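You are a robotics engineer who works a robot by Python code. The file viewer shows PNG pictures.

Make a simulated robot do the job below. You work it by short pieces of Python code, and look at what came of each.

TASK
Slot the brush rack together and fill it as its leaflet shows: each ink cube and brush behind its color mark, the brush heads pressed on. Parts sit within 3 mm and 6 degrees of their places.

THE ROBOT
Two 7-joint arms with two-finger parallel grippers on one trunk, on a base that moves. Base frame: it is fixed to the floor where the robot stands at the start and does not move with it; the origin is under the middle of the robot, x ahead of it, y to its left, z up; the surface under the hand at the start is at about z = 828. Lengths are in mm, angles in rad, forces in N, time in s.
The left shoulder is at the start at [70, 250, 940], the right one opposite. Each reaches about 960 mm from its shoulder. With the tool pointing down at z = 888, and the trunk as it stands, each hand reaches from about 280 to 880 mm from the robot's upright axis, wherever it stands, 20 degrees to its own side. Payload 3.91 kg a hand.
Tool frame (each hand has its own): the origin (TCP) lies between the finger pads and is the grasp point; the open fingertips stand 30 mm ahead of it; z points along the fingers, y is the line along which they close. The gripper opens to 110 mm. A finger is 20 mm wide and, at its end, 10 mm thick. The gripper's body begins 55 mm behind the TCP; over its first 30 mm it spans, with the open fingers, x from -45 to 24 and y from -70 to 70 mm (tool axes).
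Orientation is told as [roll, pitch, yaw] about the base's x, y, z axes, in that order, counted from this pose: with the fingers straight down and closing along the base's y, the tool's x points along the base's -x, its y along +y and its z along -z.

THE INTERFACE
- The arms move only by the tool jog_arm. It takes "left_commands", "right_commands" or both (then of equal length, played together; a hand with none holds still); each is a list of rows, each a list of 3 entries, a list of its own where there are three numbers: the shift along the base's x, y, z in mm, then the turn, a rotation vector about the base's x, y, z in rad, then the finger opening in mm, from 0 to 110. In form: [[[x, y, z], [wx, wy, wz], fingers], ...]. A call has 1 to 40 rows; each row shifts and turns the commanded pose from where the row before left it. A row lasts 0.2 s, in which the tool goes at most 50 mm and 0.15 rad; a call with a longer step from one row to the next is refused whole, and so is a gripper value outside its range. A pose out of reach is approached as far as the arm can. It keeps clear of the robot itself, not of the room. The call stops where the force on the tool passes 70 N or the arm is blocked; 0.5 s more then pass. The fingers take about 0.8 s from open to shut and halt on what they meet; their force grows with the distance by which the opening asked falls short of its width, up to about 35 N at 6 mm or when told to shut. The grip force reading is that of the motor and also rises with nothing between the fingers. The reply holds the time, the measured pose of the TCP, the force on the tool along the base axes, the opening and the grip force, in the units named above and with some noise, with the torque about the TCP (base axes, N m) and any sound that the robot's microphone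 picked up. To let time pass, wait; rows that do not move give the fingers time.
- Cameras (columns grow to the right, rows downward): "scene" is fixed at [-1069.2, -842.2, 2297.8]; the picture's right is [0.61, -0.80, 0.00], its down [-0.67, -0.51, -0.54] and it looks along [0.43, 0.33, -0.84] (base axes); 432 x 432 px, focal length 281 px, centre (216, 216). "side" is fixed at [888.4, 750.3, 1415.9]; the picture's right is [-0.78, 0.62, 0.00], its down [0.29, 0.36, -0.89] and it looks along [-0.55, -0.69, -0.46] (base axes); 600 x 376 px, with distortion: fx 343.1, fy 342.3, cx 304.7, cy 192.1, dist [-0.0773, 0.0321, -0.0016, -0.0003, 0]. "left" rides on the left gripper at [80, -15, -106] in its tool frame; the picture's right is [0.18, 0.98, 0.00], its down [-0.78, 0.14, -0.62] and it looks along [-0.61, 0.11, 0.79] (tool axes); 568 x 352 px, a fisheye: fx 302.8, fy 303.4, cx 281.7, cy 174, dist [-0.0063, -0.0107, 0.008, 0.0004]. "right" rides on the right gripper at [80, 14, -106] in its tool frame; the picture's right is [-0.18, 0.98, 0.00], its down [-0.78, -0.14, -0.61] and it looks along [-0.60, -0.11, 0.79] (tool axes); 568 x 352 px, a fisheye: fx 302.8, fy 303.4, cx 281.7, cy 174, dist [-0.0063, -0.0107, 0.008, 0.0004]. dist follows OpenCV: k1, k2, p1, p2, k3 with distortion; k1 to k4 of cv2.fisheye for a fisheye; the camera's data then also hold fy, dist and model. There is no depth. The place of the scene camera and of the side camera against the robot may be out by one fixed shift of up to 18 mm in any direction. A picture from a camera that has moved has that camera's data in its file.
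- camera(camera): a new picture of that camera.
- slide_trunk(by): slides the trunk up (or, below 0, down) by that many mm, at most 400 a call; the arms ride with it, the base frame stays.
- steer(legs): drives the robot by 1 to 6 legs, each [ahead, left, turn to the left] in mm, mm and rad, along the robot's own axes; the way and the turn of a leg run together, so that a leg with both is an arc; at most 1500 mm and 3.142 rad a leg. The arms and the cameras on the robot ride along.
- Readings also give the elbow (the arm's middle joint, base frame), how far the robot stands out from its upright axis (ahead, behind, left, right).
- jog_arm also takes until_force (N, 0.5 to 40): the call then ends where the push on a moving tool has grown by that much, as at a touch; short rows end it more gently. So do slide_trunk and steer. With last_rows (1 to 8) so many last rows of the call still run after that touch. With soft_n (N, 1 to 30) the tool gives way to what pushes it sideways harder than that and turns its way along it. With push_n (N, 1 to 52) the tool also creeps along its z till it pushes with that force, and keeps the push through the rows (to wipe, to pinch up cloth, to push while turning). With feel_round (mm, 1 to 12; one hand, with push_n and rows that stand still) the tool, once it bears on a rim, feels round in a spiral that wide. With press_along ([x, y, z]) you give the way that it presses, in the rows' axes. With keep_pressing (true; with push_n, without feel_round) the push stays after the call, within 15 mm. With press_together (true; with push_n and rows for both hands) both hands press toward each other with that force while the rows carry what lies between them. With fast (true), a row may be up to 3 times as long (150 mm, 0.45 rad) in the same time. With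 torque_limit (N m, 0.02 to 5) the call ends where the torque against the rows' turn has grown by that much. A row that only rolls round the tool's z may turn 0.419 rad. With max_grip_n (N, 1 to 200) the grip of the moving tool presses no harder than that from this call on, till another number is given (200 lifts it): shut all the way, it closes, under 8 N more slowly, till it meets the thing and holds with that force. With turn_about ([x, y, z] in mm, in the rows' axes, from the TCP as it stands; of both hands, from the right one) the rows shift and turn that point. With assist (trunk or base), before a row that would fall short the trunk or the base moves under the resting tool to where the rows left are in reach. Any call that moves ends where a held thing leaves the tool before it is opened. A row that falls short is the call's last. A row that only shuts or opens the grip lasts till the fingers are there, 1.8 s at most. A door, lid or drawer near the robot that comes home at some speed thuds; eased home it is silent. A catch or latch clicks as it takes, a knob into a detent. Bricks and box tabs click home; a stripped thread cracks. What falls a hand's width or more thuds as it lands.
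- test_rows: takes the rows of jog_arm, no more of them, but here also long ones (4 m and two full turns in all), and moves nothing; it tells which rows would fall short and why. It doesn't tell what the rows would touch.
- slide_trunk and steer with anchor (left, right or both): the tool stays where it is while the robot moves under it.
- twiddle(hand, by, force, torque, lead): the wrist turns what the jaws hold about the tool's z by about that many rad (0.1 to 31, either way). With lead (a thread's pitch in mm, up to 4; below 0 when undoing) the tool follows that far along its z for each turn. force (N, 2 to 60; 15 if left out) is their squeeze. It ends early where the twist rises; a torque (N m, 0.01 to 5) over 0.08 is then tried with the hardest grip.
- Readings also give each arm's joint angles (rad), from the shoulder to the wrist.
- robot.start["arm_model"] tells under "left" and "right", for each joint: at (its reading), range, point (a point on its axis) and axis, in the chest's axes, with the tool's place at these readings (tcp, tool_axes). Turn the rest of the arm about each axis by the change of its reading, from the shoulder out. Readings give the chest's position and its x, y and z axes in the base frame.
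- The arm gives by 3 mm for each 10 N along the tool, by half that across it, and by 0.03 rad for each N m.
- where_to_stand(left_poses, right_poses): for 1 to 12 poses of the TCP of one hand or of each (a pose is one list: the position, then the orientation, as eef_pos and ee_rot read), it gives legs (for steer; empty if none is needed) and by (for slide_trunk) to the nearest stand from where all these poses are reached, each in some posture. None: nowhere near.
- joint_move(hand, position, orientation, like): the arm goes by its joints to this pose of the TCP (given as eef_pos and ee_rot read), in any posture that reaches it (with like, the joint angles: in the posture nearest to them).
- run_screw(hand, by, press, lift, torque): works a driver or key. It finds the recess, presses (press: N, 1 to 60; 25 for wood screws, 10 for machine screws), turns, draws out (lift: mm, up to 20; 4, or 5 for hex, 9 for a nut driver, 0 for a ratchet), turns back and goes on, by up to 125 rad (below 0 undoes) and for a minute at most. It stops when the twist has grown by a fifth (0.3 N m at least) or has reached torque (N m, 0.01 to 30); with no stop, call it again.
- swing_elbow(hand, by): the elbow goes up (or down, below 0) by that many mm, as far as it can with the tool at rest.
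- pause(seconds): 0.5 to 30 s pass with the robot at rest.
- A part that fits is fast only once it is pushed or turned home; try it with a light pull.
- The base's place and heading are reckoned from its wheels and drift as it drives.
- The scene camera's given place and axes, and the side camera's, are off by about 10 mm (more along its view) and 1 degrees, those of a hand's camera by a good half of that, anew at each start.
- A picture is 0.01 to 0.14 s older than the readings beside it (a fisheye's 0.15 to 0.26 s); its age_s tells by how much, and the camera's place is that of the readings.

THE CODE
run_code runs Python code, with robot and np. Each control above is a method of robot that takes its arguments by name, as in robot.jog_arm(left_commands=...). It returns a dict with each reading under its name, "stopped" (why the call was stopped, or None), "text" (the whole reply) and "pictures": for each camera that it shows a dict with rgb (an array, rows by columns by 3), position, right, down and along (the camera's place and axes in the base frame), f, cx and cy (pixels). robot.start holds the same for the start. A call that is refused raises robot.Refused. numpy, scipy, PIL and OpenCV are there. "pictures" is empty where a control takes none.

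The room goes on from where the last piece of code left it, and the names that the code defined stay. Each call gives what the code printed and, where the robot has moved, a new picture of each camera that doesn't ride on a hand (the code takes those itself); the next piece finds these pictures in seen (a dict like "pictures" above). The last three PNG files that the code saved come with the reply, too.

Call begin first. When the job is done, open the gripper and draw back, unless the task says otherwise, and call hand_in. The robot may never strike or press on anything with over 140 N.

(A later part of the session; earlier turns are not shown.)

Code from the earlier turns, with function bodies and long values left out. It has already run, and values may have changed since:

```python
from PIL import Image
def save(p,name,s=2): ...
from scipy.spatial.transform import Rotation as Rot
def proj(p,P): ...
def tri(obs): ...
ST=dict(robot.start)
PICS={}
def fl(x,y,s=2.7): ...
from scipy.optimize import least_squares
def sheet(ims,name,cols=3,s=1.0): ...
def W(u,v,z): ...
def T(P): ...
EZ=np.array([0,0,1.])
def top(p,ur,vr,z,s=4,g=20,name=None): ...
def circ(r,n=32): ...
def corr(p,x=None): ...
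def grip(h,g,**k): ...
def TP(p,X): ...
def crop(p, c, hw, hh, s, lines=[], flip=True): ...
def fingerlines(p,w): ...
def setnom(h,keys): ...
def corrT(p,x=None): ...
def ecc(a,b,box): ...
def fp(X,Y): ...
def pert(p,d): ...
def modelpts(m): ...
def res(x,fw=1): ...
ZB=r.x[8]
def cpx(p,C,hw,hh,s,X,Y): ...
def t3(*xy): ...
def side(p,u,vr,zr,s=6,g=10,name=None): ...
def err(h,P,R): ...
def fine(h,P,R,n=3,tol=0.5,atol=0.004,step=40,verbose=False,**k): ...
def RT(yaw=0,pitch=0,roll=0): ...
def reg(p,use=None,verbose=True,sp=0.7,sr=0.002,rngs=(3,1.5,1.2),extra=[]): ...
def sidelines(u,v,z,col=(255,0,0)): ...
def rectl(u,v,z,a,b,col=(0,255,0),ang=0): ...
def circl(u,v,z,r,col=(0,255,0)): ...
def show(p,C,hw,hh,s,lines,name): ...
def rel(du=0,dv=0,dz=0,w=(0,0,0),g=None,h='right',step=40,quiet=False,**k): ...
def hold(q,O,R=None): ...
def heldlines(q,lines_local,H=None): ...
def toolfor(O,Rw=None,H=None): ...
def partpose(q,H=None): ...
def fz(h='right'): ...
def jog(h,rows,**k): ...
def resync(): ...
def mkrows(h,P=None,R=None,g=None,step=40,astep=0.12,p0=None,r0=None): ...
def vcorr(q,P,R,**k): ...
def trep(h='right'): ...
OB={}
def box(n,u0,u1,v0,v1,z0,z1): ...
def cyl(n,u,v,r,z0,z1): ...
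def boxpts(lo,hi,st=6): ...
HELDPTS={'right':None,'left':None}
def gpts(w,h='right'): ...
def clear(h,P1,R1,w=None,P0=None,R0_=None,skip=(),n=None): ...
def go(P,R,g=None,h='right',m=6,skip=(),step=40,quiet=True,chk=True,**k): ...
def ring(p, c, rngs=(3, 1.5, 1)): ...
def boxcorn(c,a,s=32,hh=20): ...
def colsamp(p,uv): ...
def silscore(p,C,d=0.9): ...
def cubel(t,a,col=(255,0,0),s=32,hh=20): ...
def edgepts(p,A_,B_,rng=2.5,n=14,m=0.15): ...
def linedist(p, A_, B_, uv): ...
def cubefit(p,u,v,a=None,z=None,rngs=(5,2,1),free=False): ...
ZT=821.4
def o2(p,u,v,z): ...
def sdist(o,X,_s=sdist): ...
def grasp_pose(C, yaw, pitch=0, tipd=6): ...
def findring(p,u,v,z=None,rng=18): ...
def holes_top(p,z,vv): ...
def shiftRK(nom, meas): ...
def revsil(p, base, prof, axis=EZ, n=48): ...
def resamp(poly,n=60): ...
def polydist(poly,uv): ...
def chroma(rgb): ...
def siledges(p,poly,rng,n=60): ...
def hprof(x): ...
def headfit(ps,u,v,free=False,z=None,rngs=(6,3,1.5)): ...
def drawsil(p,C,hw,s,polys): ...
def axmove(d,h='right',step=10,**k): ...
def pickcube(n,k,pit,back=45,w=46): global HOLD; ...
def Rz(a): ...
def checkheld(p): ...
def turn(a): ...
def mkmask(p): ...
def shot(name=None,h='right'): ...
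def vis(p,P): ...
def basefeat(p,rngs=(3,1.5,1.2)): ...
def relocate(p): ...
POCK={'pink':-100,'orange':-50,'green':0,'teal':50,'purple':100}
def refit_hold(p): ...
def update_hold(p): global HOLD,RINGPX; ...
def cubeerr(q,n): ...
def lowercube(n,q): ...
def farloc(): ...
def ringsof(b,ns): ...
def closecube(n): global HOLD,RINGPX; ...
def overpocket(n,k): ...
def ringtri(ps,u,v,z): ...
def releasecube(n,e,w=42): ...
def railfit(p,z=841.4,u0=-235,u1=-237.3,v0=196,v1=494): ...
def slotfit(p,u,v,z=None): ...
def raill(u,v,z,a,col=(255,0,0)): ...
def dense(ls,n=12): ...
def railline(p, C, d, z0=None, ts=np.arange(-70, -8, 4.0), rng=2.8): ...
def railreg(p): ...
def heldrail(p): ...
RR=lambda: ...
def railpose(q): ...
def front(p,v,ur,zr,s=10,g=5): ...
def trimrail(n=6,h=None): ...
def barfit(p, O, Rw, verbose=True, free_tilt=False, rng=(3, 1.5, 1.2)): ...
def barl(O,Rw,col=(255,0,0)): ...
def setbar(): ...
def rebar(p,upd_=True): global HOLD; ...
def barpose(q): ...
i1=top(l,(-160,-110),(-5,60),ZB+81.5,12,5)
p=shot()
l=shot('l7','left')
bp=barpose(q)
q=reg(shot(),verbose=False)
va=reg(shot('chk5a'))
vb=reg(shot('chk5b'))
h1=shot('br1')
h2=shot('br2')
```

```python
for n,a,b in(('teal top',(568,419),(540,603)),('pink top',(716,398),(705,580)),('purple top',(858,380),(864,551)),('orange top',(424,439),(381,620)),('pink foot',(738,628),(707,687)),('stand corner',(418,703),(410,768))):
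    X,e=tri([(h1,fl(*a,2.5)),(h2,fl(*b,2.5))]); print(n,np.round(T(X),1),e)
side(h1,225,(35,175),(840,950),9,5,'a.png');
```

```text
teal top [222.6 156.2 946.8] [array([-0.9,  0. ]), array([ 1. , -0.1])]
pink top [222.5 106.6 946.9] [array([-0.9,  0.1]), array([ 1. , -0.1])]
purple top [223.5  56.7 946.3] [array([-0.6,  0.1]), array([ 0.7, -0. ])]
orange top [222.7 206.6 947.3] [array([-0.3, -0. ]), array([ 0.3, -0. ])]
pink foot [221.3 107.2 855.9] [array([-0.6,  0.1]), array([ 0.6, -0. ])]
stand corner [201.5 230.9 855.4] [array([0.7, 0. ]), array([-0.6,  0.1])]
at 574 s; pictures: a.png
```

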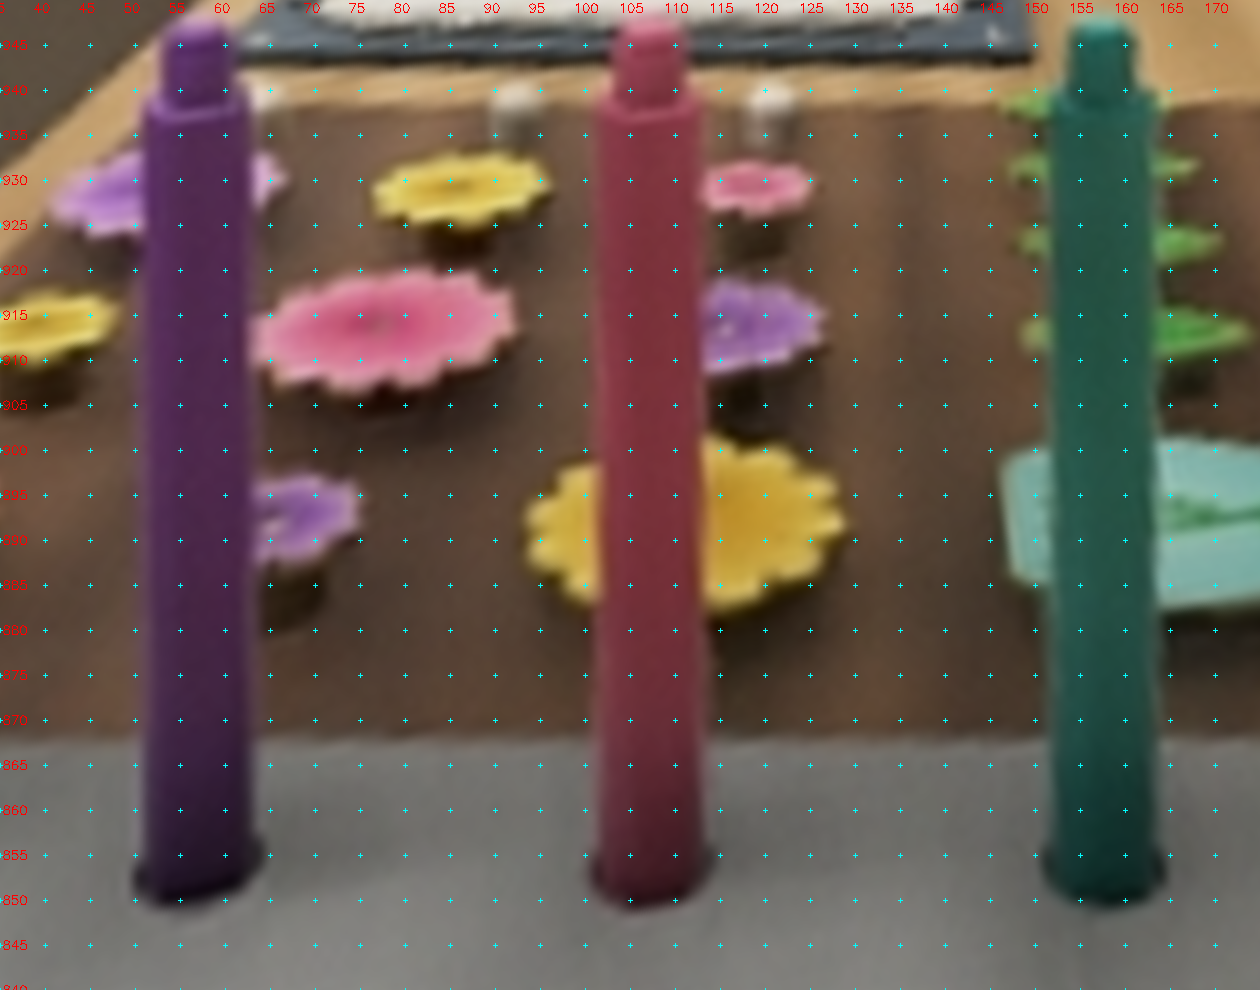

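```python
BR={n:(222.5,v) for n,v in zip(('green','purple','pink','teal','orange'),(6.6,56.6,106.6,156.4,206.6))}
for n,(u,v) in BR.items(): cyl('brush_'+n,u,v,6.5,ZT,948)
box('bstand',201,245,-19,232,ZT,855.5)
ZS=939.0
BHOLES={'t%d'%i:((i-2)*50+0.3,28.4,ZB+66,6.9) for i in range(5)}
HOLES=dict(BHOLES)
def hshapes(S,ax,L):
    # S: centre of the shoulder, ax: up axis, L: visible length below the shoulder
    return [(S-ax*L,[(5.0,0),(6,1.0),(6,L-0.6),(5.4,L)]),(S,[(4,0),(4,7),(3,8)])]
def hpolys(p,S,ax,L): return [revsil(p,b,pr,ax,32) for b,pr in hshapes(S,ax,L)]
def hedges(p,S,ax,L,rng,bottom=False,sel=None):
    polys=hpolys(p,S,ax,L); M=mkmask(dict(p,held=None)); out=[]; cb=proj(p,S-ax*L); rb=np.linalg.norm(proj(p,S-ax*L+np.asarray(p['right'])*6)-cb)
    for i,poly in enumerate(polys):
        n=90 if i==0 else 30; Q,N=resamp(poly,n); E=siledges(p,poly,rng,n)
        ok=polydist(polys[1-i],Q)>1.0
        for d in(0,2):
            uv=np.round(Q+N*d).astype(int); ins=(uv[:,0]>=0)&(uv[:,0]<568)&(uv[:,1]>=0)&(uv[:,1]<352); ok&=ins; ok[ins]&=M[uv[ins,1],uv[ins,0]]==0
        if i==0 and not bottom: ok&=np.linalg.norm(Q-cb,axis=1)>rb*2.0
        out.append(E[ok])
    return out
def handlefit(p,S,ax=EZ,L=83,bottom=False,rngs=(4,2,1.3),free=(1,1,0,0,0,0),verbose=True):
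    # x: shift of the shoulder along tool x, y, z; lean about tool x, y; length
    free=np.array(free,bool); Rt=p['R']
    def pose(y):
        x=np.zeros(6); x[free]=y; return S+Rt@x[:3],Rot.from_rotvec(Rt@np.r_[x[3:5],0]).as_matrix()@ax,L+x[5]
    y=np.zeros(free.sum()+1)
    for rng in rngs:
        E=hedges(p,*pose(y[:-1]),rng,bottom)
        def res(y): return np.r_[np.concatenate([polydist(poly,e)-y[-1] for poly,e in zip(hpolys(p,*pose(y[:-1])),E)]),y[-1]*2,y[:-1]*0.01]
        r=least_squares(res,y+1e-3,loss='cauchy',f_scale=0.4,x_scale=np.r_[np.array([1,1,1,.01,.01,1])[free],1]); y=r.x
    if verbose: print('fit',np.round(y,3),'n',[len(e) for e in E],'med',round(float(np.median(np.abs(r.fun))),2))
    return pose(y[:-1])
def showh(p,S,ax,L,name,hw=95,s=5,extra=[]):
    im=drawsil(p,S-ax*min(L,80)*0.45,hw,s,hpolys(p,S,ax,L)+extra)
    if name: Image.fromarray(im).save(name)
    return im
def hoverhandle(n):
    u,v=BR[n]
    go(W(u,v,1030),RT(0,0),g=26)
    go(W(u,v,990),RT(0,0))
    p=shot(); S,ax,L=handlefit(p,W(u,v,ZS)); t=T(S); print('hover',np.round(t,1))
    assert np.hypot(t[0]-u,t[1]-v)<4
    vcorr(p,W(t[0],t[1],ZS+2),RT(0,0),step=6,until_force=4)
    p=shot(); S,ax,L=handlefit(p,S,free=(1,1,0,1,0,0)); print('at grip: in tool',np.round(p['R'].T@(S-p['tcp']),2),np.round(p['R'].T@ax,3))
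    return p,S,ax
p,S,ax=hoverhandle('purple'); showh(p,S,ax,83,'a.png');
```

```text
fit [ 0.207 -1.64  -0.346] n [50, 10] med 0.15
hover [224.1  56.4 939. ]
right uvz [224.   57.1 939. ] rpy [ 0.     0.002 -0.003] F [-0.1  0.2 -1. ] T [0.03 0.02 0.  ] w 25.9 gf 0.0 stop None
fit [-0.503  0.284  0.001 -0.375] n [58, 12] med 0.13
at grip: in tool [0.29 0.21 0.2 ] [-0.     0.001 -1.   ]
at 582 s; pictures: scene, side, a.png
```

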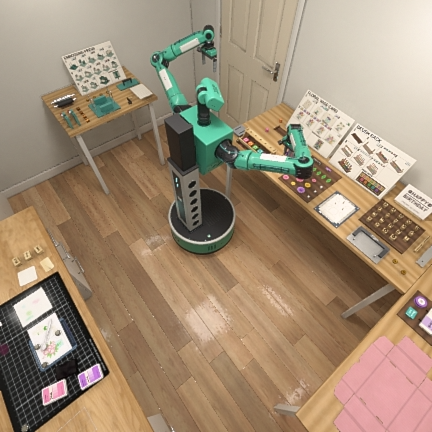

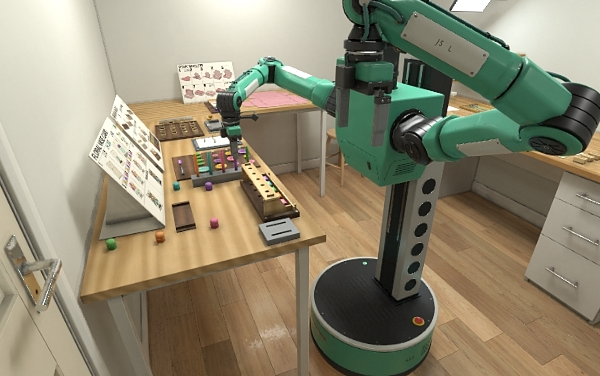

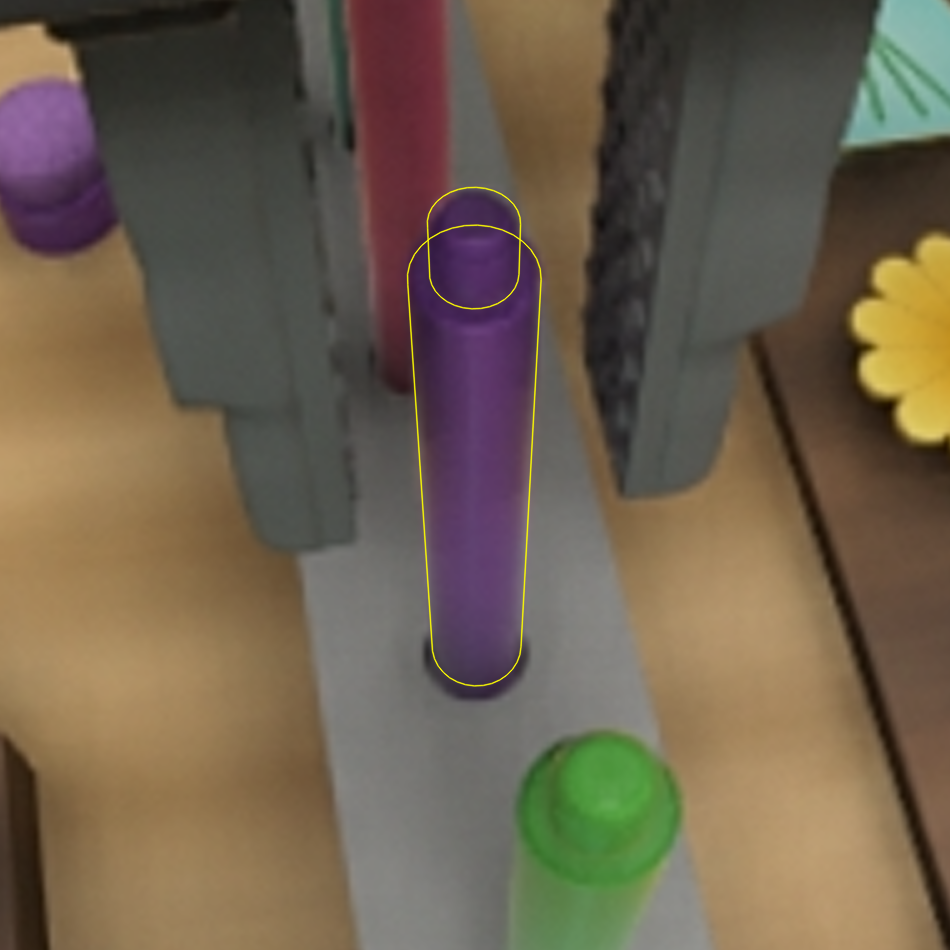

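```python
rel(g=0,max_grip_n=200)
p=shot(); S,ax,L=handlefit(p,S,free=(1,1,0,1,0,0),rngs=(2,1.3)); HS=p['R'].T@(S-p['tcp']); HA=p['R'].T@ax; print(HS,HA); i0=showh(p,S,ax,83,None,80,4)
rel(dz=40,step=4,until_force=6); rel(dz=85,step=15); OB.pop('brush_purple')
p=shot('hh'); S=p['tcp']+p['R']@HS; ax=p['R']@HA
S2,ax2,L=handlefit(p,S,ax,112,bottom=True,rngs=(6,3,1.5),free=(0,1,0,1,0,1)); print(L)
S3,ax3,L3=handlefit(p,S,ax,L,bottom=True,rngs=(3,1.5),free=(0,1,1,1,0,1)); print(L3)
sheet([i0,showh(p,S2,ax2,L,None,80,4),crop(p,proj(p,S2-ax2*L),20,20,16)],'a.png',3)
s_=robot.camera(camera='side')['pictures']['side']; Image.fromarray(crop(s_,proj(s_,S-ax*50),40,40,10,flip=False)).save('b.png')
```

```text
right uvz [224.   56.7 939.4] rpy [ 0.     0.002 -0.003] F [ 0.6  0.3 -0.6] T [ 0.    0.03 -0.01] w 10.9 gf 34.5 stop None
fit [ 0.412  0.031 -0.002 -0.437] n [8, 5] med 0.03
[0.2662527  0.15011517 0.39642825] [ 0.002      -0.00173936 -0.99999649]
right uvz [224.3  57.1 979.9] rpy [-0.002  0.002 -0.003] F [-0.3  0.5 -0.5] T [0.03 0.04 0.01] w 10.9 gf 34.8 stop None
right uvz [ 221.9   57.8 1064.3] rpy [-0.002  0.002 -0.003] F [-0.4 -0.4 -0.5] T [ 0.01 -0.01  0.  ] w 10.9 gf 35.2 stop None
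fit [ 1.676  0.006 -3.843  0.612] n [40, 6] med 0.13
108.1568188871754
fit [ 0.243  0.721  0.002  2.57  -0.162] n [38, 5] med 0.11
110.72700914369868
at 588 s; pictures: scene, side, a.png, b.png
```

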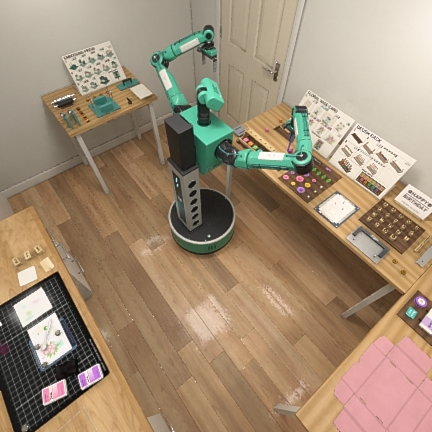

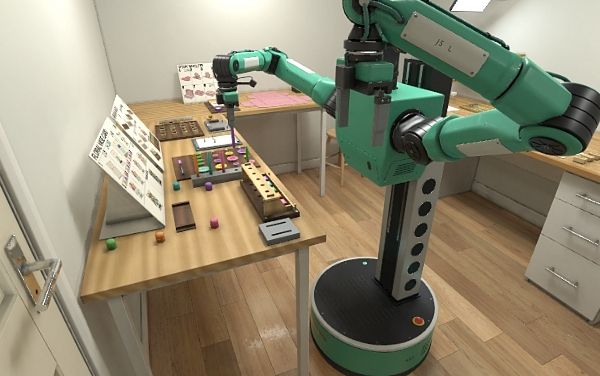

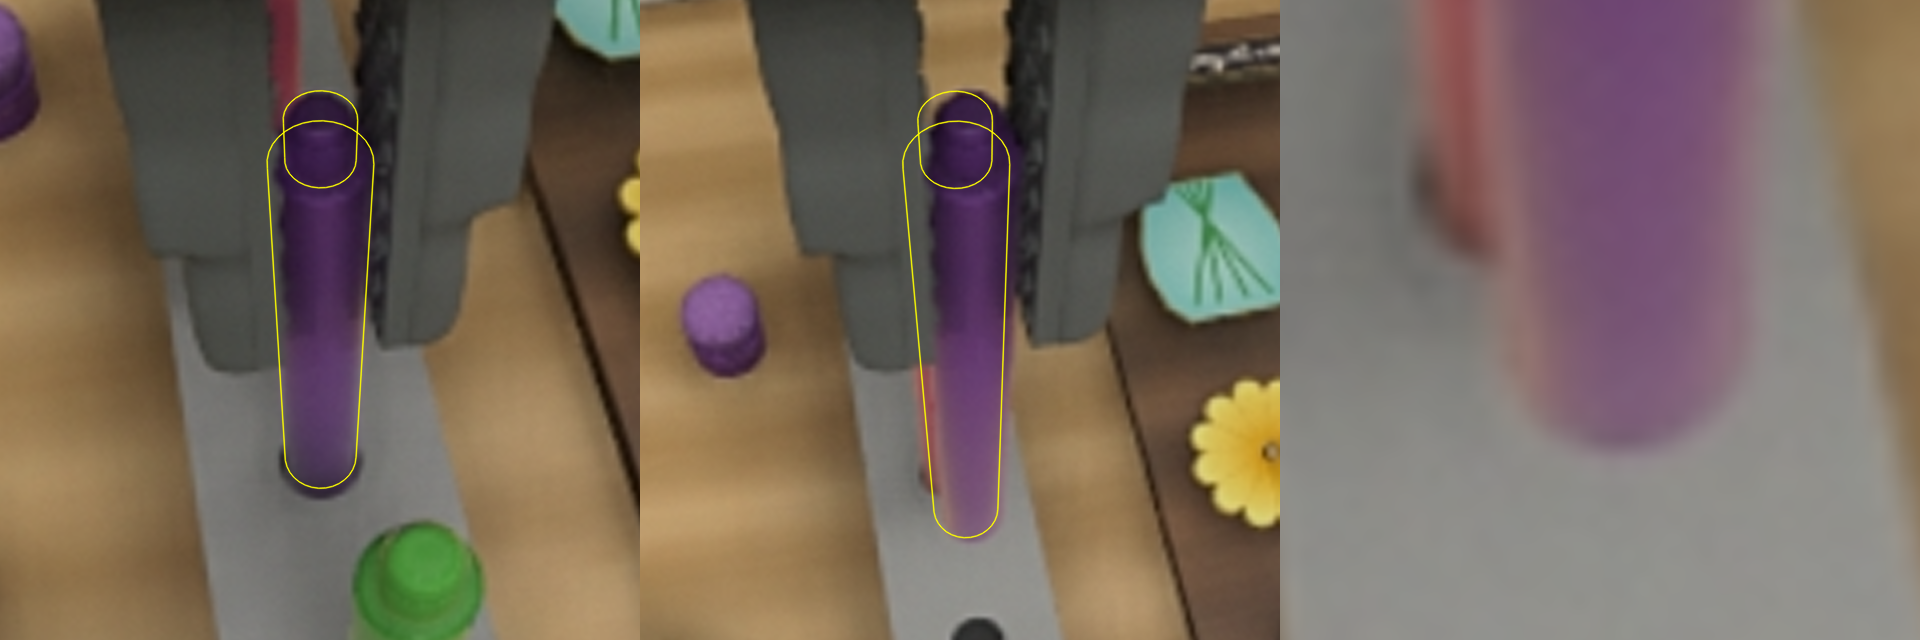

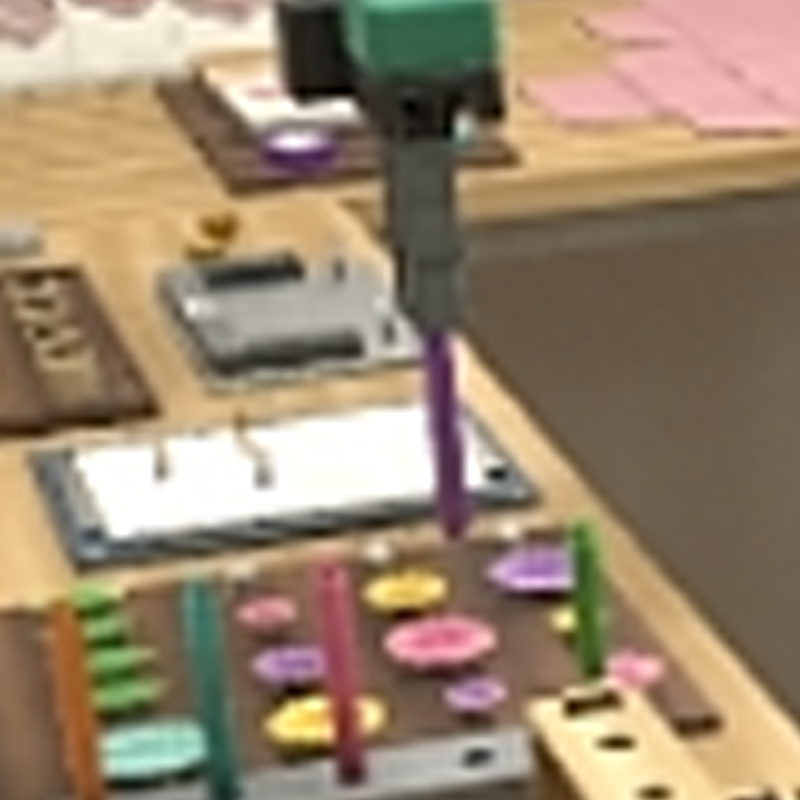

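```python
HL=112.
def sethandle():
    a=np.linspace(0,2*np.pi,8,endpoint=False)
    HELDPTS['right']=np.concatenate([HS-HA*t+np.c_[6*np.cos(a),6*np.sin(a),0*a] for t in np.linspace(-8,HL,16)])
sethandle()
def tipof(q): return T(q['tcp']+q['R']@(HS-HA*HL))-[0,0,ZB]
def toolfortip(u,v,h,R): return W(u,v,ZB+h)-R@(HS-HA*HL)
go(toolfortip(100,60,66+50,RT()),RT(),step=20)
go(toolfortip(76,28.4,66+10,RT()),RT(),step=12)
p=shot('hh2'); q=reg(p); S=q['tcp']+q['R']@HS; ax=q['R']@HA
for fr in((0,0,0,1,0,1),(0,1,0,1,0,1),(0,0,1,1,0,1)):
    S2,ax2,L=handlefit(q,S,ax,112,bottom=True,rngs=(2.5,1.5),free=fr); print(L)
print(tipof(q)); showh(q,S,ax,112,'a.png',95,5);
```

```text
feat [('t0', [-0.3, -0.4]), ('t1', [-0.5, -0.1]), ('t2', [-0.5, -0.1]), ('t3', [-0.7, 0.2]), ('t4', [-0.9, 0.3]), ('r_purple', [-0.8, 0.4])]
true tcp [  76.77   27.62 1027.35] d [ 0.78 -0.3   0.55] [ 0.0003  0.0003 -0.0024] rms px 0.06
fit [ 0.    -0.257 -0.211] n [38, 5] med 0.22
111.74333376666537
fit [ 0.773  0.009 -0.157 -0.208] n [38, 5] med 0.1
111.84307305842124
fit [ 0.804 -0.    -1.338 -0.118] n [38, 5] med 0.16
110.66244243582352
[76.1732215  27.52976616 75.62730145]
at 592 s; pictures: scene, side, a.png
```

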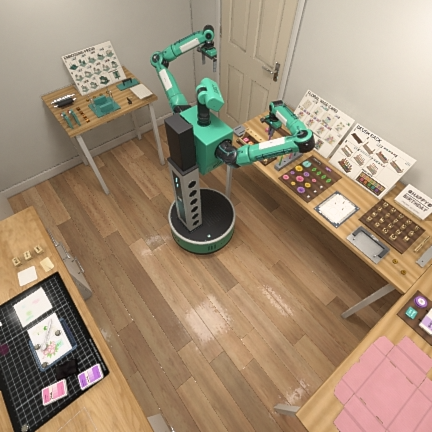

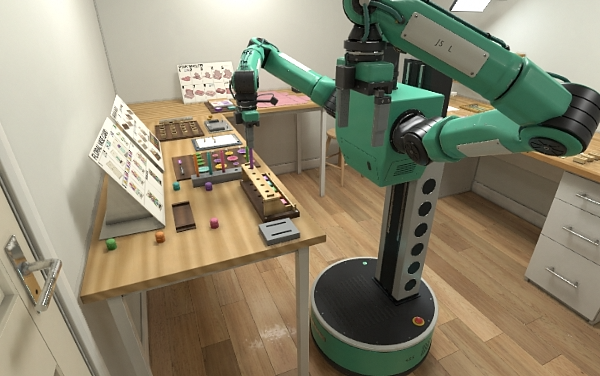

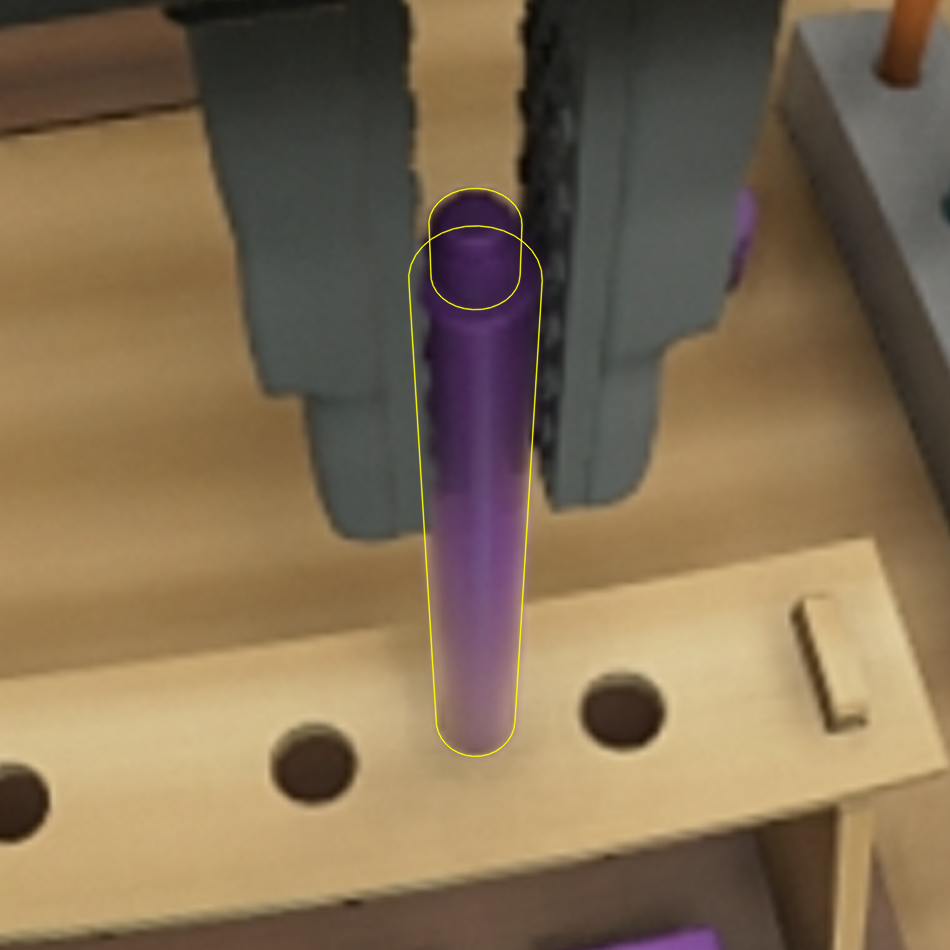

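```python
def trimtip(u,v,n=4,tol=0.4,h=None):
    for i in range(n):
        q=reg(shot(),verbose=False); t=tipof(q); e=t[:2]-[u,v]; print('tip',np.round(t,2),'lean',np.round((q['R']@HA)[:2],3))
        if np.linalg.norm(e)<tol or i==n-1: break
        rel(-e[0]*0.7,-e[1]*0.7,0,quiet=True)
    return q,t
def inserthandle(n):
    u=POCK[n]; q=reg(shot(),verbose=False); t=tipof(q)
    rel(u+0.3-t[0],28.4-t[1],0,quiet=True); rel(dz=70-t[2],quiet=True)
    q,t=trimtip(u+0.3,28.4)
    rel(dz=-(t[2]-55),step=1.5,until_force=3)
    if ST['stopped']: print('stopped at the bar',tipof(reg(shot(),verbose=False))); return False
    rel(dz=-51,step=4,until_force=4)
    if ST['stopped']: print('stopped in the bar',tipof(reg(shot(),verbose=False))); return False
    q,t=trimtip(u,28.1,n=3)
    rel(dz=-(t[2]+19),step=1.2,until_force=4)
    q=reg(shot('hd'),verbose=False); t=tipof(q); print('bottom at',np.round(t,2),fz()); return t
t=inserthandle('purple')
q=PICS['hd']; showh(q,q['tcp']+q['R']@HS,q['R']@HA,38,'a.png',110,4.5);
```

```text
tip [99.76 29.14 70.47] lean [-0.002 -0.003]
tip [99.73 29.14 70.42] lean [-0.002 -0.003]
tip [101.02  28.35  70.8 ] lean [-0.003 -0.004]
tip [100.98  28.35  70.8 ] lean [-0.003 -0.004]
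right uvz [ 100.2   28.9 1006.5] rpy [ 0.002  0.    -0.001] F [ 0.  -0.8 -0.9] T [ 0.01 -0.01 -0.01] w 10.9 gf 34.9 stop None
right uvz [100.6  28.7 956.5] rpy [ 0.002  0.    -0.001] F [-0.3  0.  -0.1] T [ 0.01 -0.03  0.  ] w 10.9 gf 35.0 stop None
tip [100.66  27.49   4.38] lean [-0.001 -0.003]
tip [100.13  28.59   4.64] lean [-0.001 -0.003]
tip [100.55  27.54   4.97] lean [-0.001 -0.003]
right uvz [100.3  28.5 940. ] rpy [ 0.002 -0.002 -0.001] F [ 0.3 -0.3  0.7] T [ 0.05 -0.04  0.05] w 10.9 gf 34.8 stop stopped in row 17 (right hand): the force on the tool changed by as much as was asked; the
bottom at [100.35  27.8  -11.99] [0.4 0.4 1.6]
at 610 s; pictures: scene, side, a.png
```

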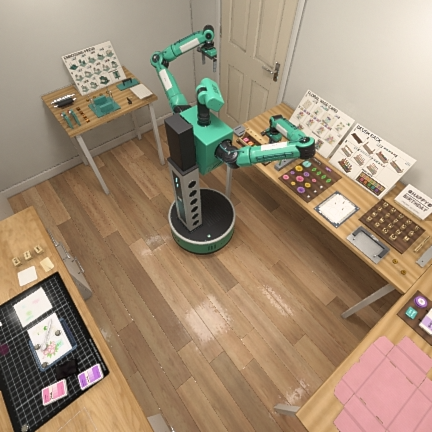

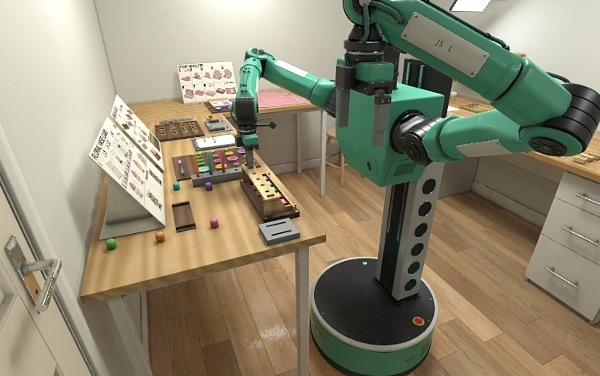

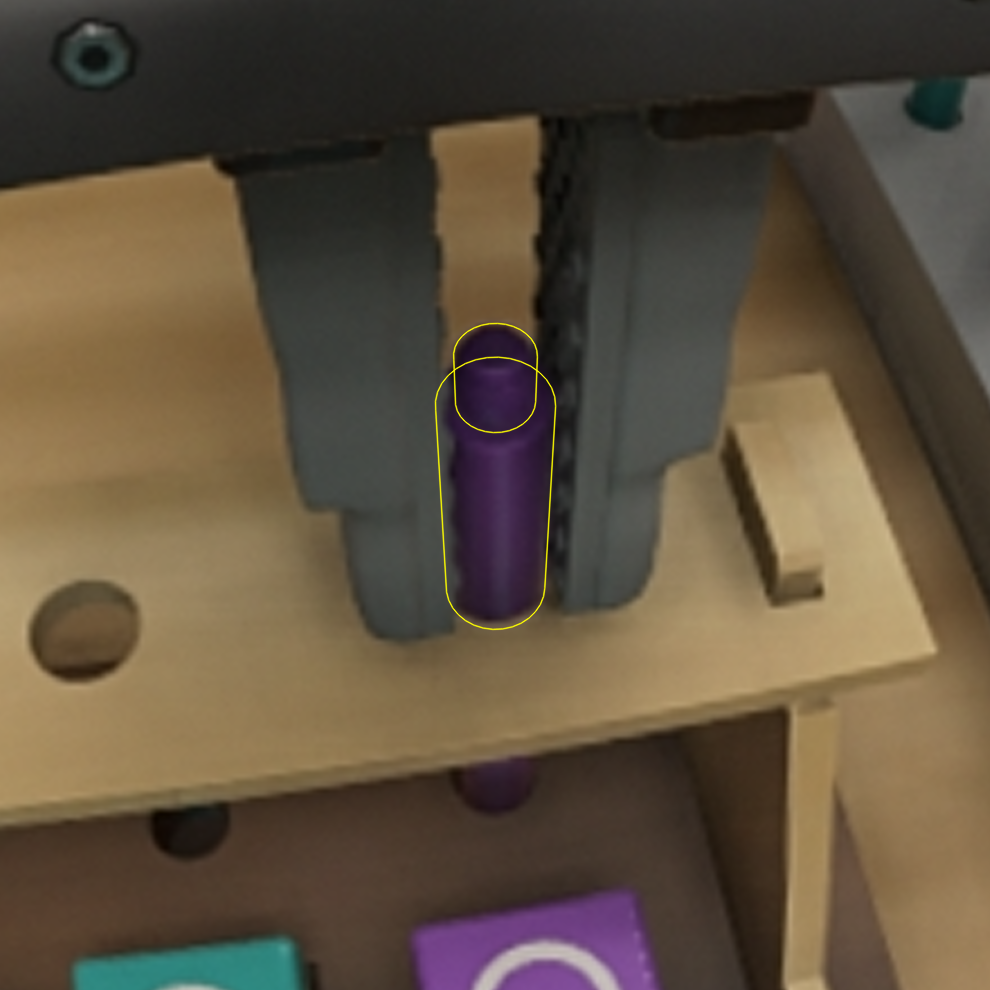

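```python
def releasehandle(n):
    rel(dz=-5,step=1,until_force=9,quiet=True); q=reg(shot(),verbose=False); print('pressed',np.round(tipof(q),2))
    rel(g=24,quiet=True); HELDPTS['right']=None
    rel(dz=55,step=10,quiet=True)
    cyl('rbrush_'+n,POCK[n],28,6.5,ZB,ZB+108.5); HOLES.pop('t%d'%(POCK[n]//50+2))
    q=reg(shot(),verbose=False); S,ax,L=handlefit(q,W(POCK[n],28,ZB+100),EZ,34,verbose=False); print(n,'shoulder',np.round(T(S)-[0,0,ZB],2))
    rel(dz=35,quiet=True)
def takehandle(n):
    global HS,HA
    p,S,ax=hoverhandle(n); e=p['R'].T@(S-p['tcp'])
    if abs(e[1])>0.7 or abs(e[0])>1.5: rel(-e[1]*0.7,-e[0]*0.7,0,quiet=True); p=shot(); S,ax,L=handlefit(p,S,free=(1,1,0,1,0,0))
    rel(g=0,max_grip_n=200)
    p=shot(); S,ax,L=handlefit(p,S,EZ,free=(1,0,0,0,0,0),rngs=(2,1.3)); HS=p['R'].T@(S-p['tcp']); HS[1]=0.2; HA=p['R'].T@EZ; HA[1]=0; HA/=np.linalg.norm(HA); print('hold',np.round(HS,2),np.round(HA,3))
    rel(dz=40,step=4,until_force=6); assert not ST['stopped']
    rel(dz=90,step=15,quiet=True); OB.pop('brush_'+n); sethandle()
def measurehandle(n):
    global HS,HA
    u=POCK[n]-24
    go(toolfortip(u,70,66+62,RT()),RT(),step=20)
    go(toolfortip(u,28.4,66+55,RT()),RT(),step=20)
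    p=shot(); S,ax,L=handlefit(p,p['tcp']+p['R']@HS,p['R']@HA,60,rngs=(7,3,1.5),free=(0,0,1,0,0,0)); dz=(p['R'].T@(S-p['tcp'])-HS)[2]
    if abs(dz)>2: HS=HS+[0,0,dz]; sethandle(); print('SLIP',dz)
    go(toolfortip(u,28.4,66+10,RT()),RT(),step=12)
    q=reg(shot('hh2'),verbose=False)
    S,ax,L=handlefit(q,q['tcp']+q['R']@HS,q['R']@HA,60,rngs=(7,3,1.5),free=(0,0,1,0,0,0)); dz=(q['R'].T@(S-q['tcp'])-HS)[2]
    if abs(dz)>2: HS=HS+[0,0,dz]; sethandle(); print('SLIP',dz)
    S,ax,L=handlefit(q,q['tcp']+q['R']@HS,q['R']@HA,112,bottom=True,rngs=(4,2.5,1.5),free=(0,0,0,1,1,0))
    HA2=q['R'].T@ax; print('lean in hand',np.round(HA2[:2],4),'was',np.round(HA[:2],4)); assert np.linalg.norm(HA2-HA)<0.03
    HA=HA2; sethandle(); showh(q,S,ax,112,'a.png',95,4)
releasehandle('purple')
takehandle('teal'); measurehandle('teal')
```

```text
pressed [100.23  27.96 -11.97]
purple shoulder [100.27  28.72 100.  ]
fit [-1.045 -1.647 -0.433] n [50, 10] med 0.07
hover [224.1 157.4 939. ]
right uvz [221.9 156.9 939.6] rpy [ 0.     0.    -0.001] F [-0.9  0.1  0.1] T [0.05 0.01 0.05] w 25.9 gf 0.2 stop None
fit [ 0.927  1.221  0.001 -0.357] n [58, 12] med 0.19
at grip: in tool [ 0.3  -1.05  0.8 ] [ 0.     0.001 -1.   ]
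fit [ 0.472  0.285  0.003 -0.401] n [58, 12] med 0.16
right uvz [221.8 156.4 940. ] rpy [ 0.     0.002 -0.001] F [0.4 0.1 0.4] T [0.   0.   0.03] w 10.6 gf 34.7 stop None
fit [ 0.046 -0.405] n [8, 5] med 0.18
hold [0.4 0.2 1. ] [ 0.002  0.    -1.   ]
right uvz [221.5 158.3 979.7] rpy [ 0.002  0.    -0.001] F [ 0.2 -0.  -0.1] T [-0.01  0.04  0.  ] w 10.6 gf 34.7 stop None
fit [ 0.746 -0.005] n [0, 5] med 0.09
fit [ 0.872 -0.005] n [0, 5] med 0.09
fit [ 0.    -0.001 -0.187] n [38, 5] med 0.14
lean in hand [0.0028 0.    ] was [0.002 0.   ]
at 634 s; pictures: scene, side, a.png
```

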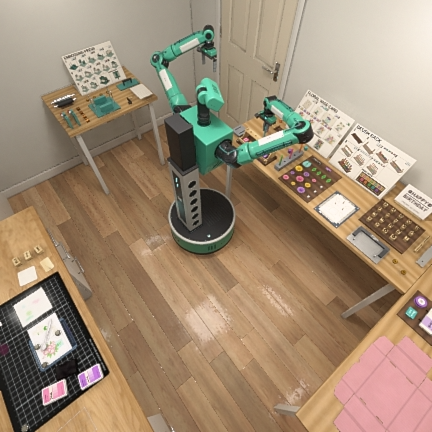

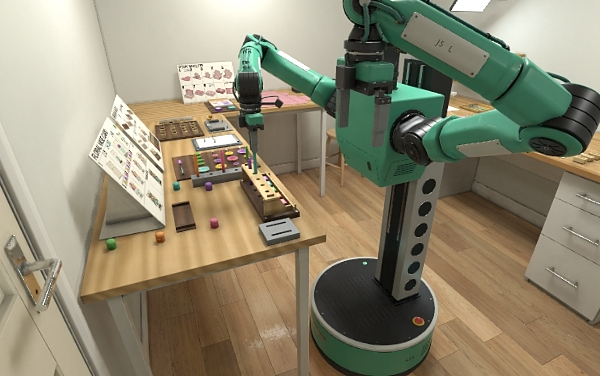

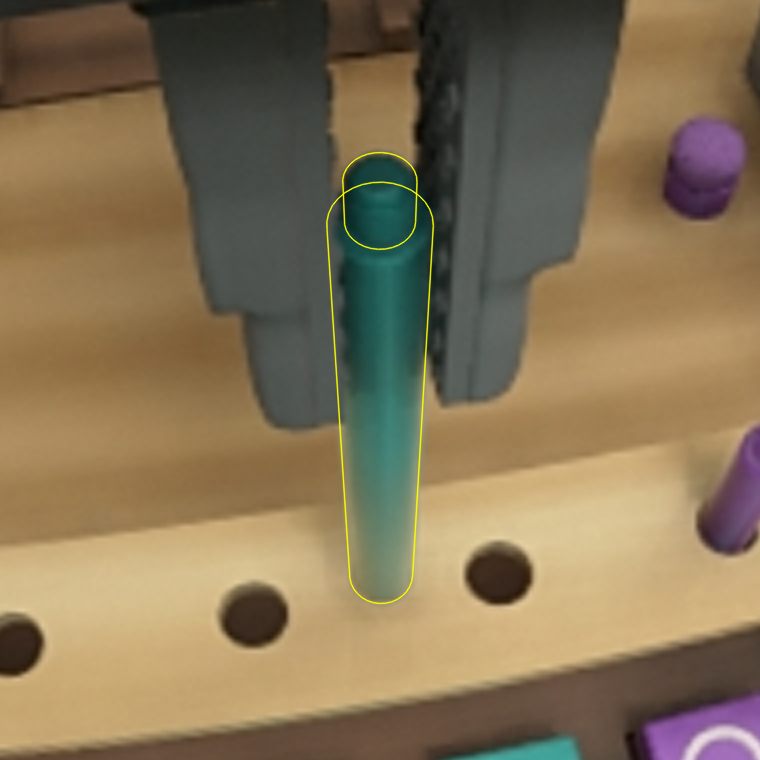

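```python
t=inserthandle('teal'); assert t is not False and t[2]<-10
releasehandle('teal')
takehandle('green'); measurehandle('green')
```

```text
tip [50.54 28.95 68.66] lean [0.001 0.001]
tip [50.7  28.68 69.12] lean [0.002 0.001]
tip [50.68 28.67 69.08] lean [0.002 0.001]
tip [49.85 28.08 68.65] lean [0.002 0.001]
right uvz [  50.2   27.7 1007.9] rpy [-0.001  0.003 -0.002] F [0.4 0.1 0.2] T [-0.01  0.02 -0.01] w 10.9 gf 34.9 stop None
right uvz [ 49.9  27.9 956.7] rpy [-0.001  0.002 -0.002] F [ 0.2  0.5 -0.2] T [-0.01  0.01  0.02] w 10.9 gf 35.5 stop None
tip [50.55 26.53  4.81] lean [0.003 0.   ]
tip [49.48 28.21  4.45] lean [ 0.005 -0.   ]
tip [50.35 28.51  4.05] lean [ 0.004 -0.   ]
right uvz [ 49.4  28.8 940.4] rpy [-0.004  0.002 -0.002] F [ 0.2 -0.   0.3] T [0.01 0.02 0.  ] w 10.9 gf 34.6 stop stopped in row 17 (right hand): the force on the tool changed by as much as was asked; the
bottom at [ 50.66  28.12 -11.94] [-0.1  0.2 -0.2]
pressed [ 50.29  28.49 -12.17]
teal shoulder [ 50.37  28.95 100.  ]
fit [ 0.178 -2.159 -0.36 ] n [50, 11] med 0.09
hover [224.7   6.4 939. ]
right uvz [223.5   6.8 942.3] rpy [0.001 0.004 0.   ] F [-0.4  0.9 -0.4] T [ 0.01  0.   -0.02] w 25.8 gf 0.0 stop None
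fit [-1.462 -0.138  0.002 -0.381] n [58, 12] med 0.09
at grip: in tool [-1.05 -1.21  3.59] [ 0.002  0.003 -1.   ]
fit [ 0.131  0.387  0.003 -0.395] n [56, 12] med 0.1
right uvz [224.6   7.5 941.7] rpy [ 0.001  0.004 -0.001] F [-0.9 -0.  -0.3] T [-0.03 -0.02  0.03] w 10.8 gf 34.8 stop None
fit [ 0.231 -0.388] n [8, 5] med 0.07
hold [0.01 0.2  2.7 ] [ 0.004  0.    -1.   ]
right uvz [224.8   7.6 981.7] rpy [ 0.001  0.004 -0.001] F [-0.4 -0.   0.1] T [ 0.02 -0.01 -0.01] w 10.8 gf 35.1 stop None
fit [ 0.501 -0.007] n [0, 5] med 0.19
fit [ 0.508 -0.008] n [0, 5] med 0.09
fit [ 0.005  0.004 -0.536] n [40, 5] med 0.11
lean in hand [0.0002 0.0048] was [0.004 0.   ]
at 677 s; pictures: scene, side, a.png
```

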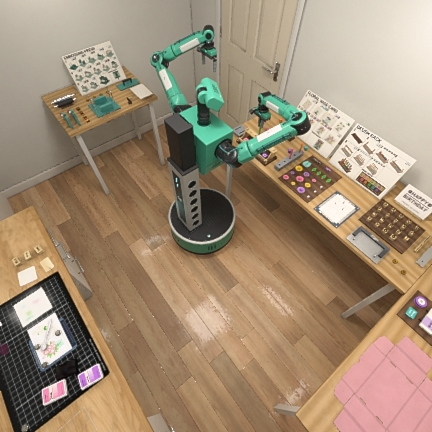

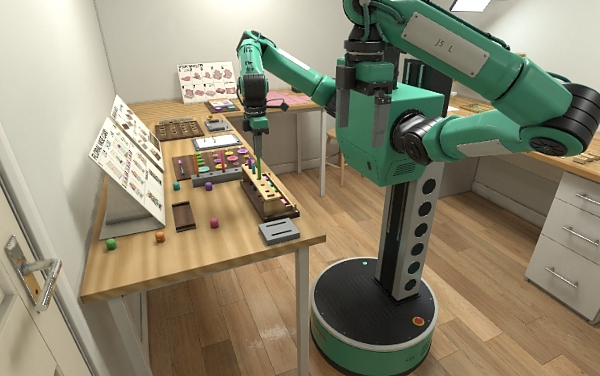

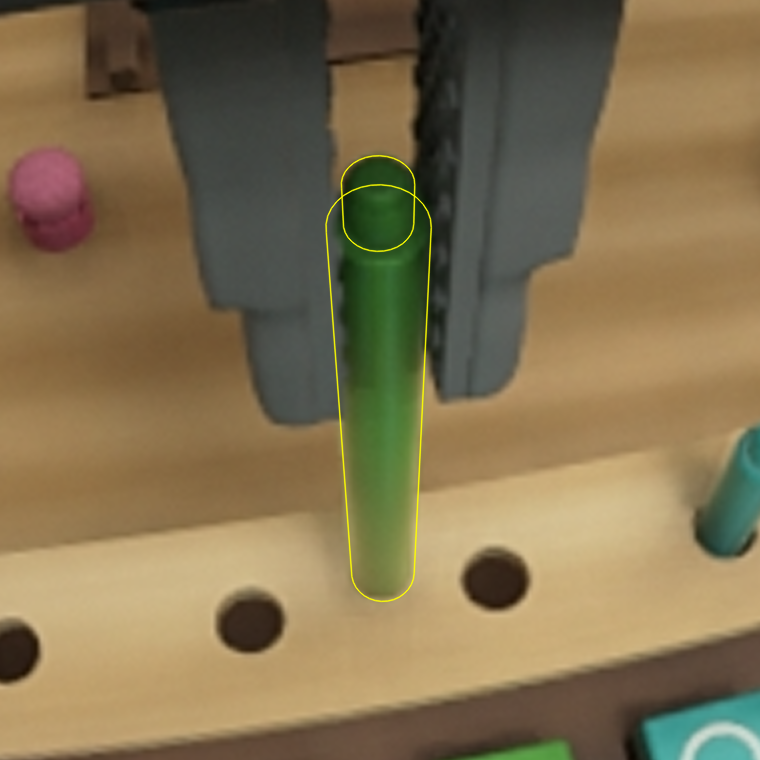

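```python
t=inserthandle('green'); assert t is not False and t[2]<-10
releasehandle('green')
takehandle('orange'); measurehandle('orange')
```

```text
tip [ 0.8  27.33 69.31] lean [0.005 0.003]
tip [ 0.34 28.25 69.05] lean [0.005 0.003]
right uvz [  -0.1   28.6 1008.9] rpy [0.001 0.002 0.   ] F [0.1 0.7 0. ] T [-0.04 -0.   -0.02] w 10.8 gf 34.8 stop None
right uvz [ -2.4  28.7 958.3] rpy [0.001 0.002 0.   ] F [-0.8 -0.1  0.5] T [ 0.01  0.02 -0.02] w 10.8 gf 34.8 stop None
tip [-0.17 27.41  4.74] lean [0.007 0.001]
tip [-0.25 27.84  4.92] lean [0.007 0.   ]
right uvz [ -1.9  29.1 941.3] rpy [0.001 0.002 0.   ] F [1.3 0.3 2.5] T [ 0.05 -0.09  0.02] w 10.8 gf 35.0 stop stopped in row 16 (right hand): the force on the tool changed by as much as was asked; the
bottom at [  0.15  27.98 -12.57] [ 0.  -0.2  1.8]
pressed [  0.    28.32 -12.46]
green shoulder [ -0.38  28.96 100.  ]
fit [ 0.17  -0.379 -0.379] n [50, 10] med 0.09
hover [222.9 206.4 939. ]
right uvz [222.1 207.  941.2] rpy [-0.001 -0.003  0.002] F [-0.8 -0.1  0.4] T [-0.05 -0.02 -0.03] w 25.8 gf 0.0 stop None
fit [ 0.029 -0.06   0.001 -0.409] n [58, 12] med 0.13
at grip: in tool [ 0.6  -0.85  2.5 ] [-0.005 -0.    -1.   ]
fit [ 0.1    0.614  0.    -0.407] n [58, 12] med 0.11
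right uvz [222.5 206.2 940.6] rpy [-0.001 -0.003  0.002] F [ 0.2 -0.3  0.3] T [ 0.01  0.   -0.05] w 10.9 gf 34.6 stop None
fit [ 0.161 -0.392] n [9, 5] med 0.07
hold [0.13 0.2  1.6 ] [-0.003  0.    -1.   ]
right uvz [223.3 208.2 982.9] rpy [-0.001 -0.003  0.002] F [-0.2 -0.1 -0.2] T [-0.01  0.01 -0.03] w 10.9 gf 35.4 stop None
fit [0.348 0.001] n [0, 5] med 0.03
fit [0.358 0.001] n [0, 5] med 0.01
fit [ 0.003 -0.    -0.576] n [39, 5] med 0.12
lean in hand [-0.0025  0.0031] was [-0.003  0.   ]
at 720 s; pictures: scene, side, a.png
```

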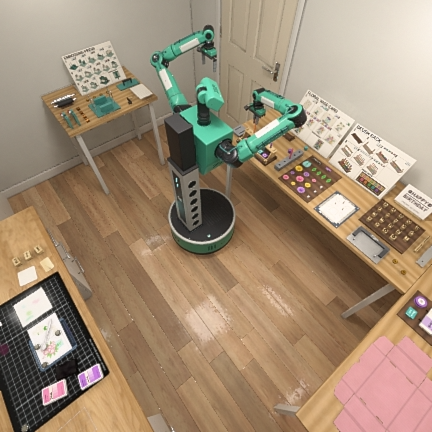

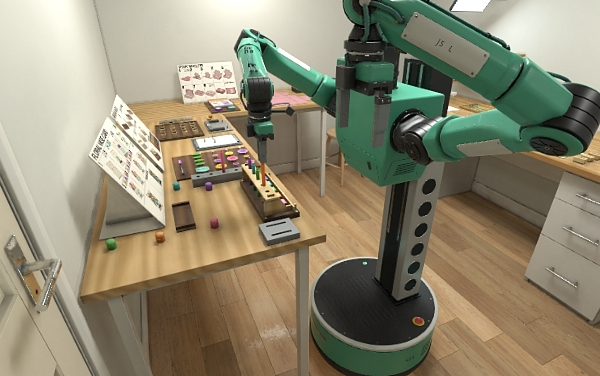

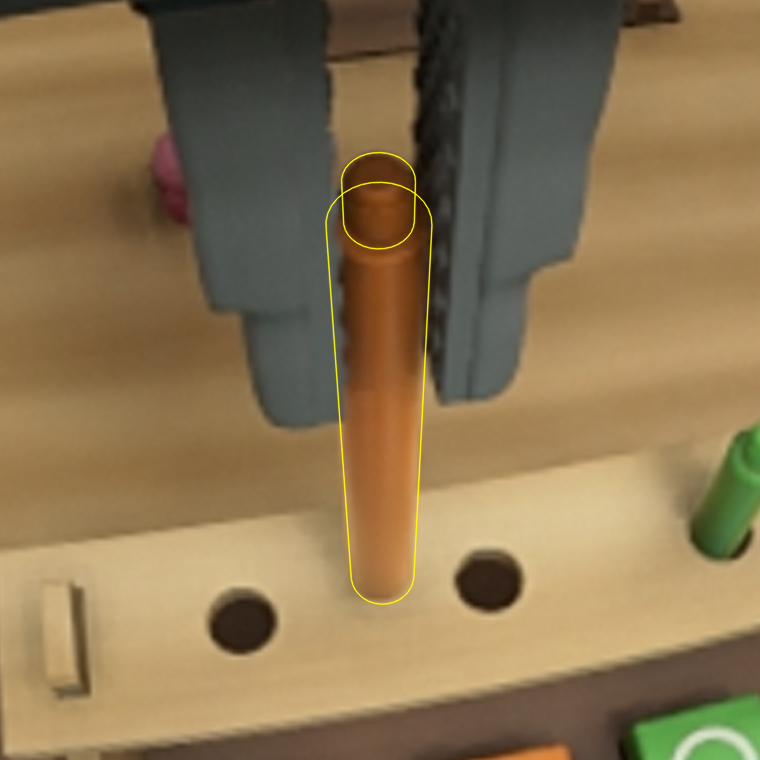

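```python
t=inserthandle('orange'); assert t is not False and t[2]<-10
releasehandle('orange')
takehandle('pink')
POCK['_p']=-56; measurehandle('_p'); POCK.pop('_p')
```

```text
tip [-48.4   28.39  70.08] lean [0.005 0.006]
tip [-49.75  28.61  70.26] lean [0.004 0.007]
right uvz [ -51.    28.3 1005.6] rpy [-0.005 -0.002  0.002] F [ 0.1  0.9 -0.4] T [0.   0.03 0.03] w 10.9 gf 35.2 stop None
right uvz [-50.8  27.7 955.3] rpy [-0.005 -0.002  0.002] F [-0.6 -0.1 -0.1] T [ 0.02 -0.    0.01] w 10.9 gf 35.3 stop None
tip [-50.4   27.33   2.15] lean [0.003 0.008]
tip [-49.85  28.67   2.45] lean [0.003 0.009]
tip [-49.95  28.54   2.37] lean [0.003 0.009]
right uvz [-51.3  29.3 940.7] rpy [-0.002  0.     0.003] F [ 0.6 -0.7 -0.2] T [-0.12 -0.05  0.01] w 10.9 gf 34.5 stop stopped in row 14 (right hand): the force on the tool changed by as much as was asked; the
bottom at [-50.2   27.98 -11.88] [ 0.4 -1.2 -0.4]
pressed [-50.18  27.99 -11.93]
orange shoulder [-50.66  28.54 100.  ]
fit [ 0.994 -0.792 -0.244] n [50, 11] med 0.07
hover [223.3 105.6 939. ]
right uvz [223.5 107.  942.1] rpy [ 0.    -0.002  0.003] F [-0.6  0.2  0. ] T [0.04 0.01 0.01] w 25.6 gf 0.0 stop None
fit [-2.35  -0.999  0.003 -0.268] n [58, 12] med 0.1
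at grip: in tool [-0.9  -0.76  3.2 ] [-0.002  0.003 -1.   ]
fit [ 1.308  1.008  0.003 -0.25 ] n [57, 12] med 0.06
right uvz [222.9 107.1 943.1] rpy [0.    0.    0.003] F [-0.1 -0.1  0.2] T [ 0.01  0.03 -0.03] w 10.7 gf 35.0 stop None
fit [-0.857 -0.328] n [8, 5] med 0.19
hold [-0.45  0.2   4.  ] [ 0.  0. -1.]
right uvz [222.6 105.6 981.4] rpy [ 0.    -0.002  0.003] F [0.3 0.3 0.5] T [ 0.    0.02 -0.01] w 10.7 gf 34.3 stop None
fit [ 0.35  -0.004] n [0, 5] med 0.04
fit [ 0.321 -0.003] n [0, 5] med 0.03
fit [ 0.003  0.001 -0.34 ] n [40, 5] med 0.13
lean in hand [-0.0006  0.0028] was [0. 0.]
at 762 s; pictures: scene, side, a.png
```

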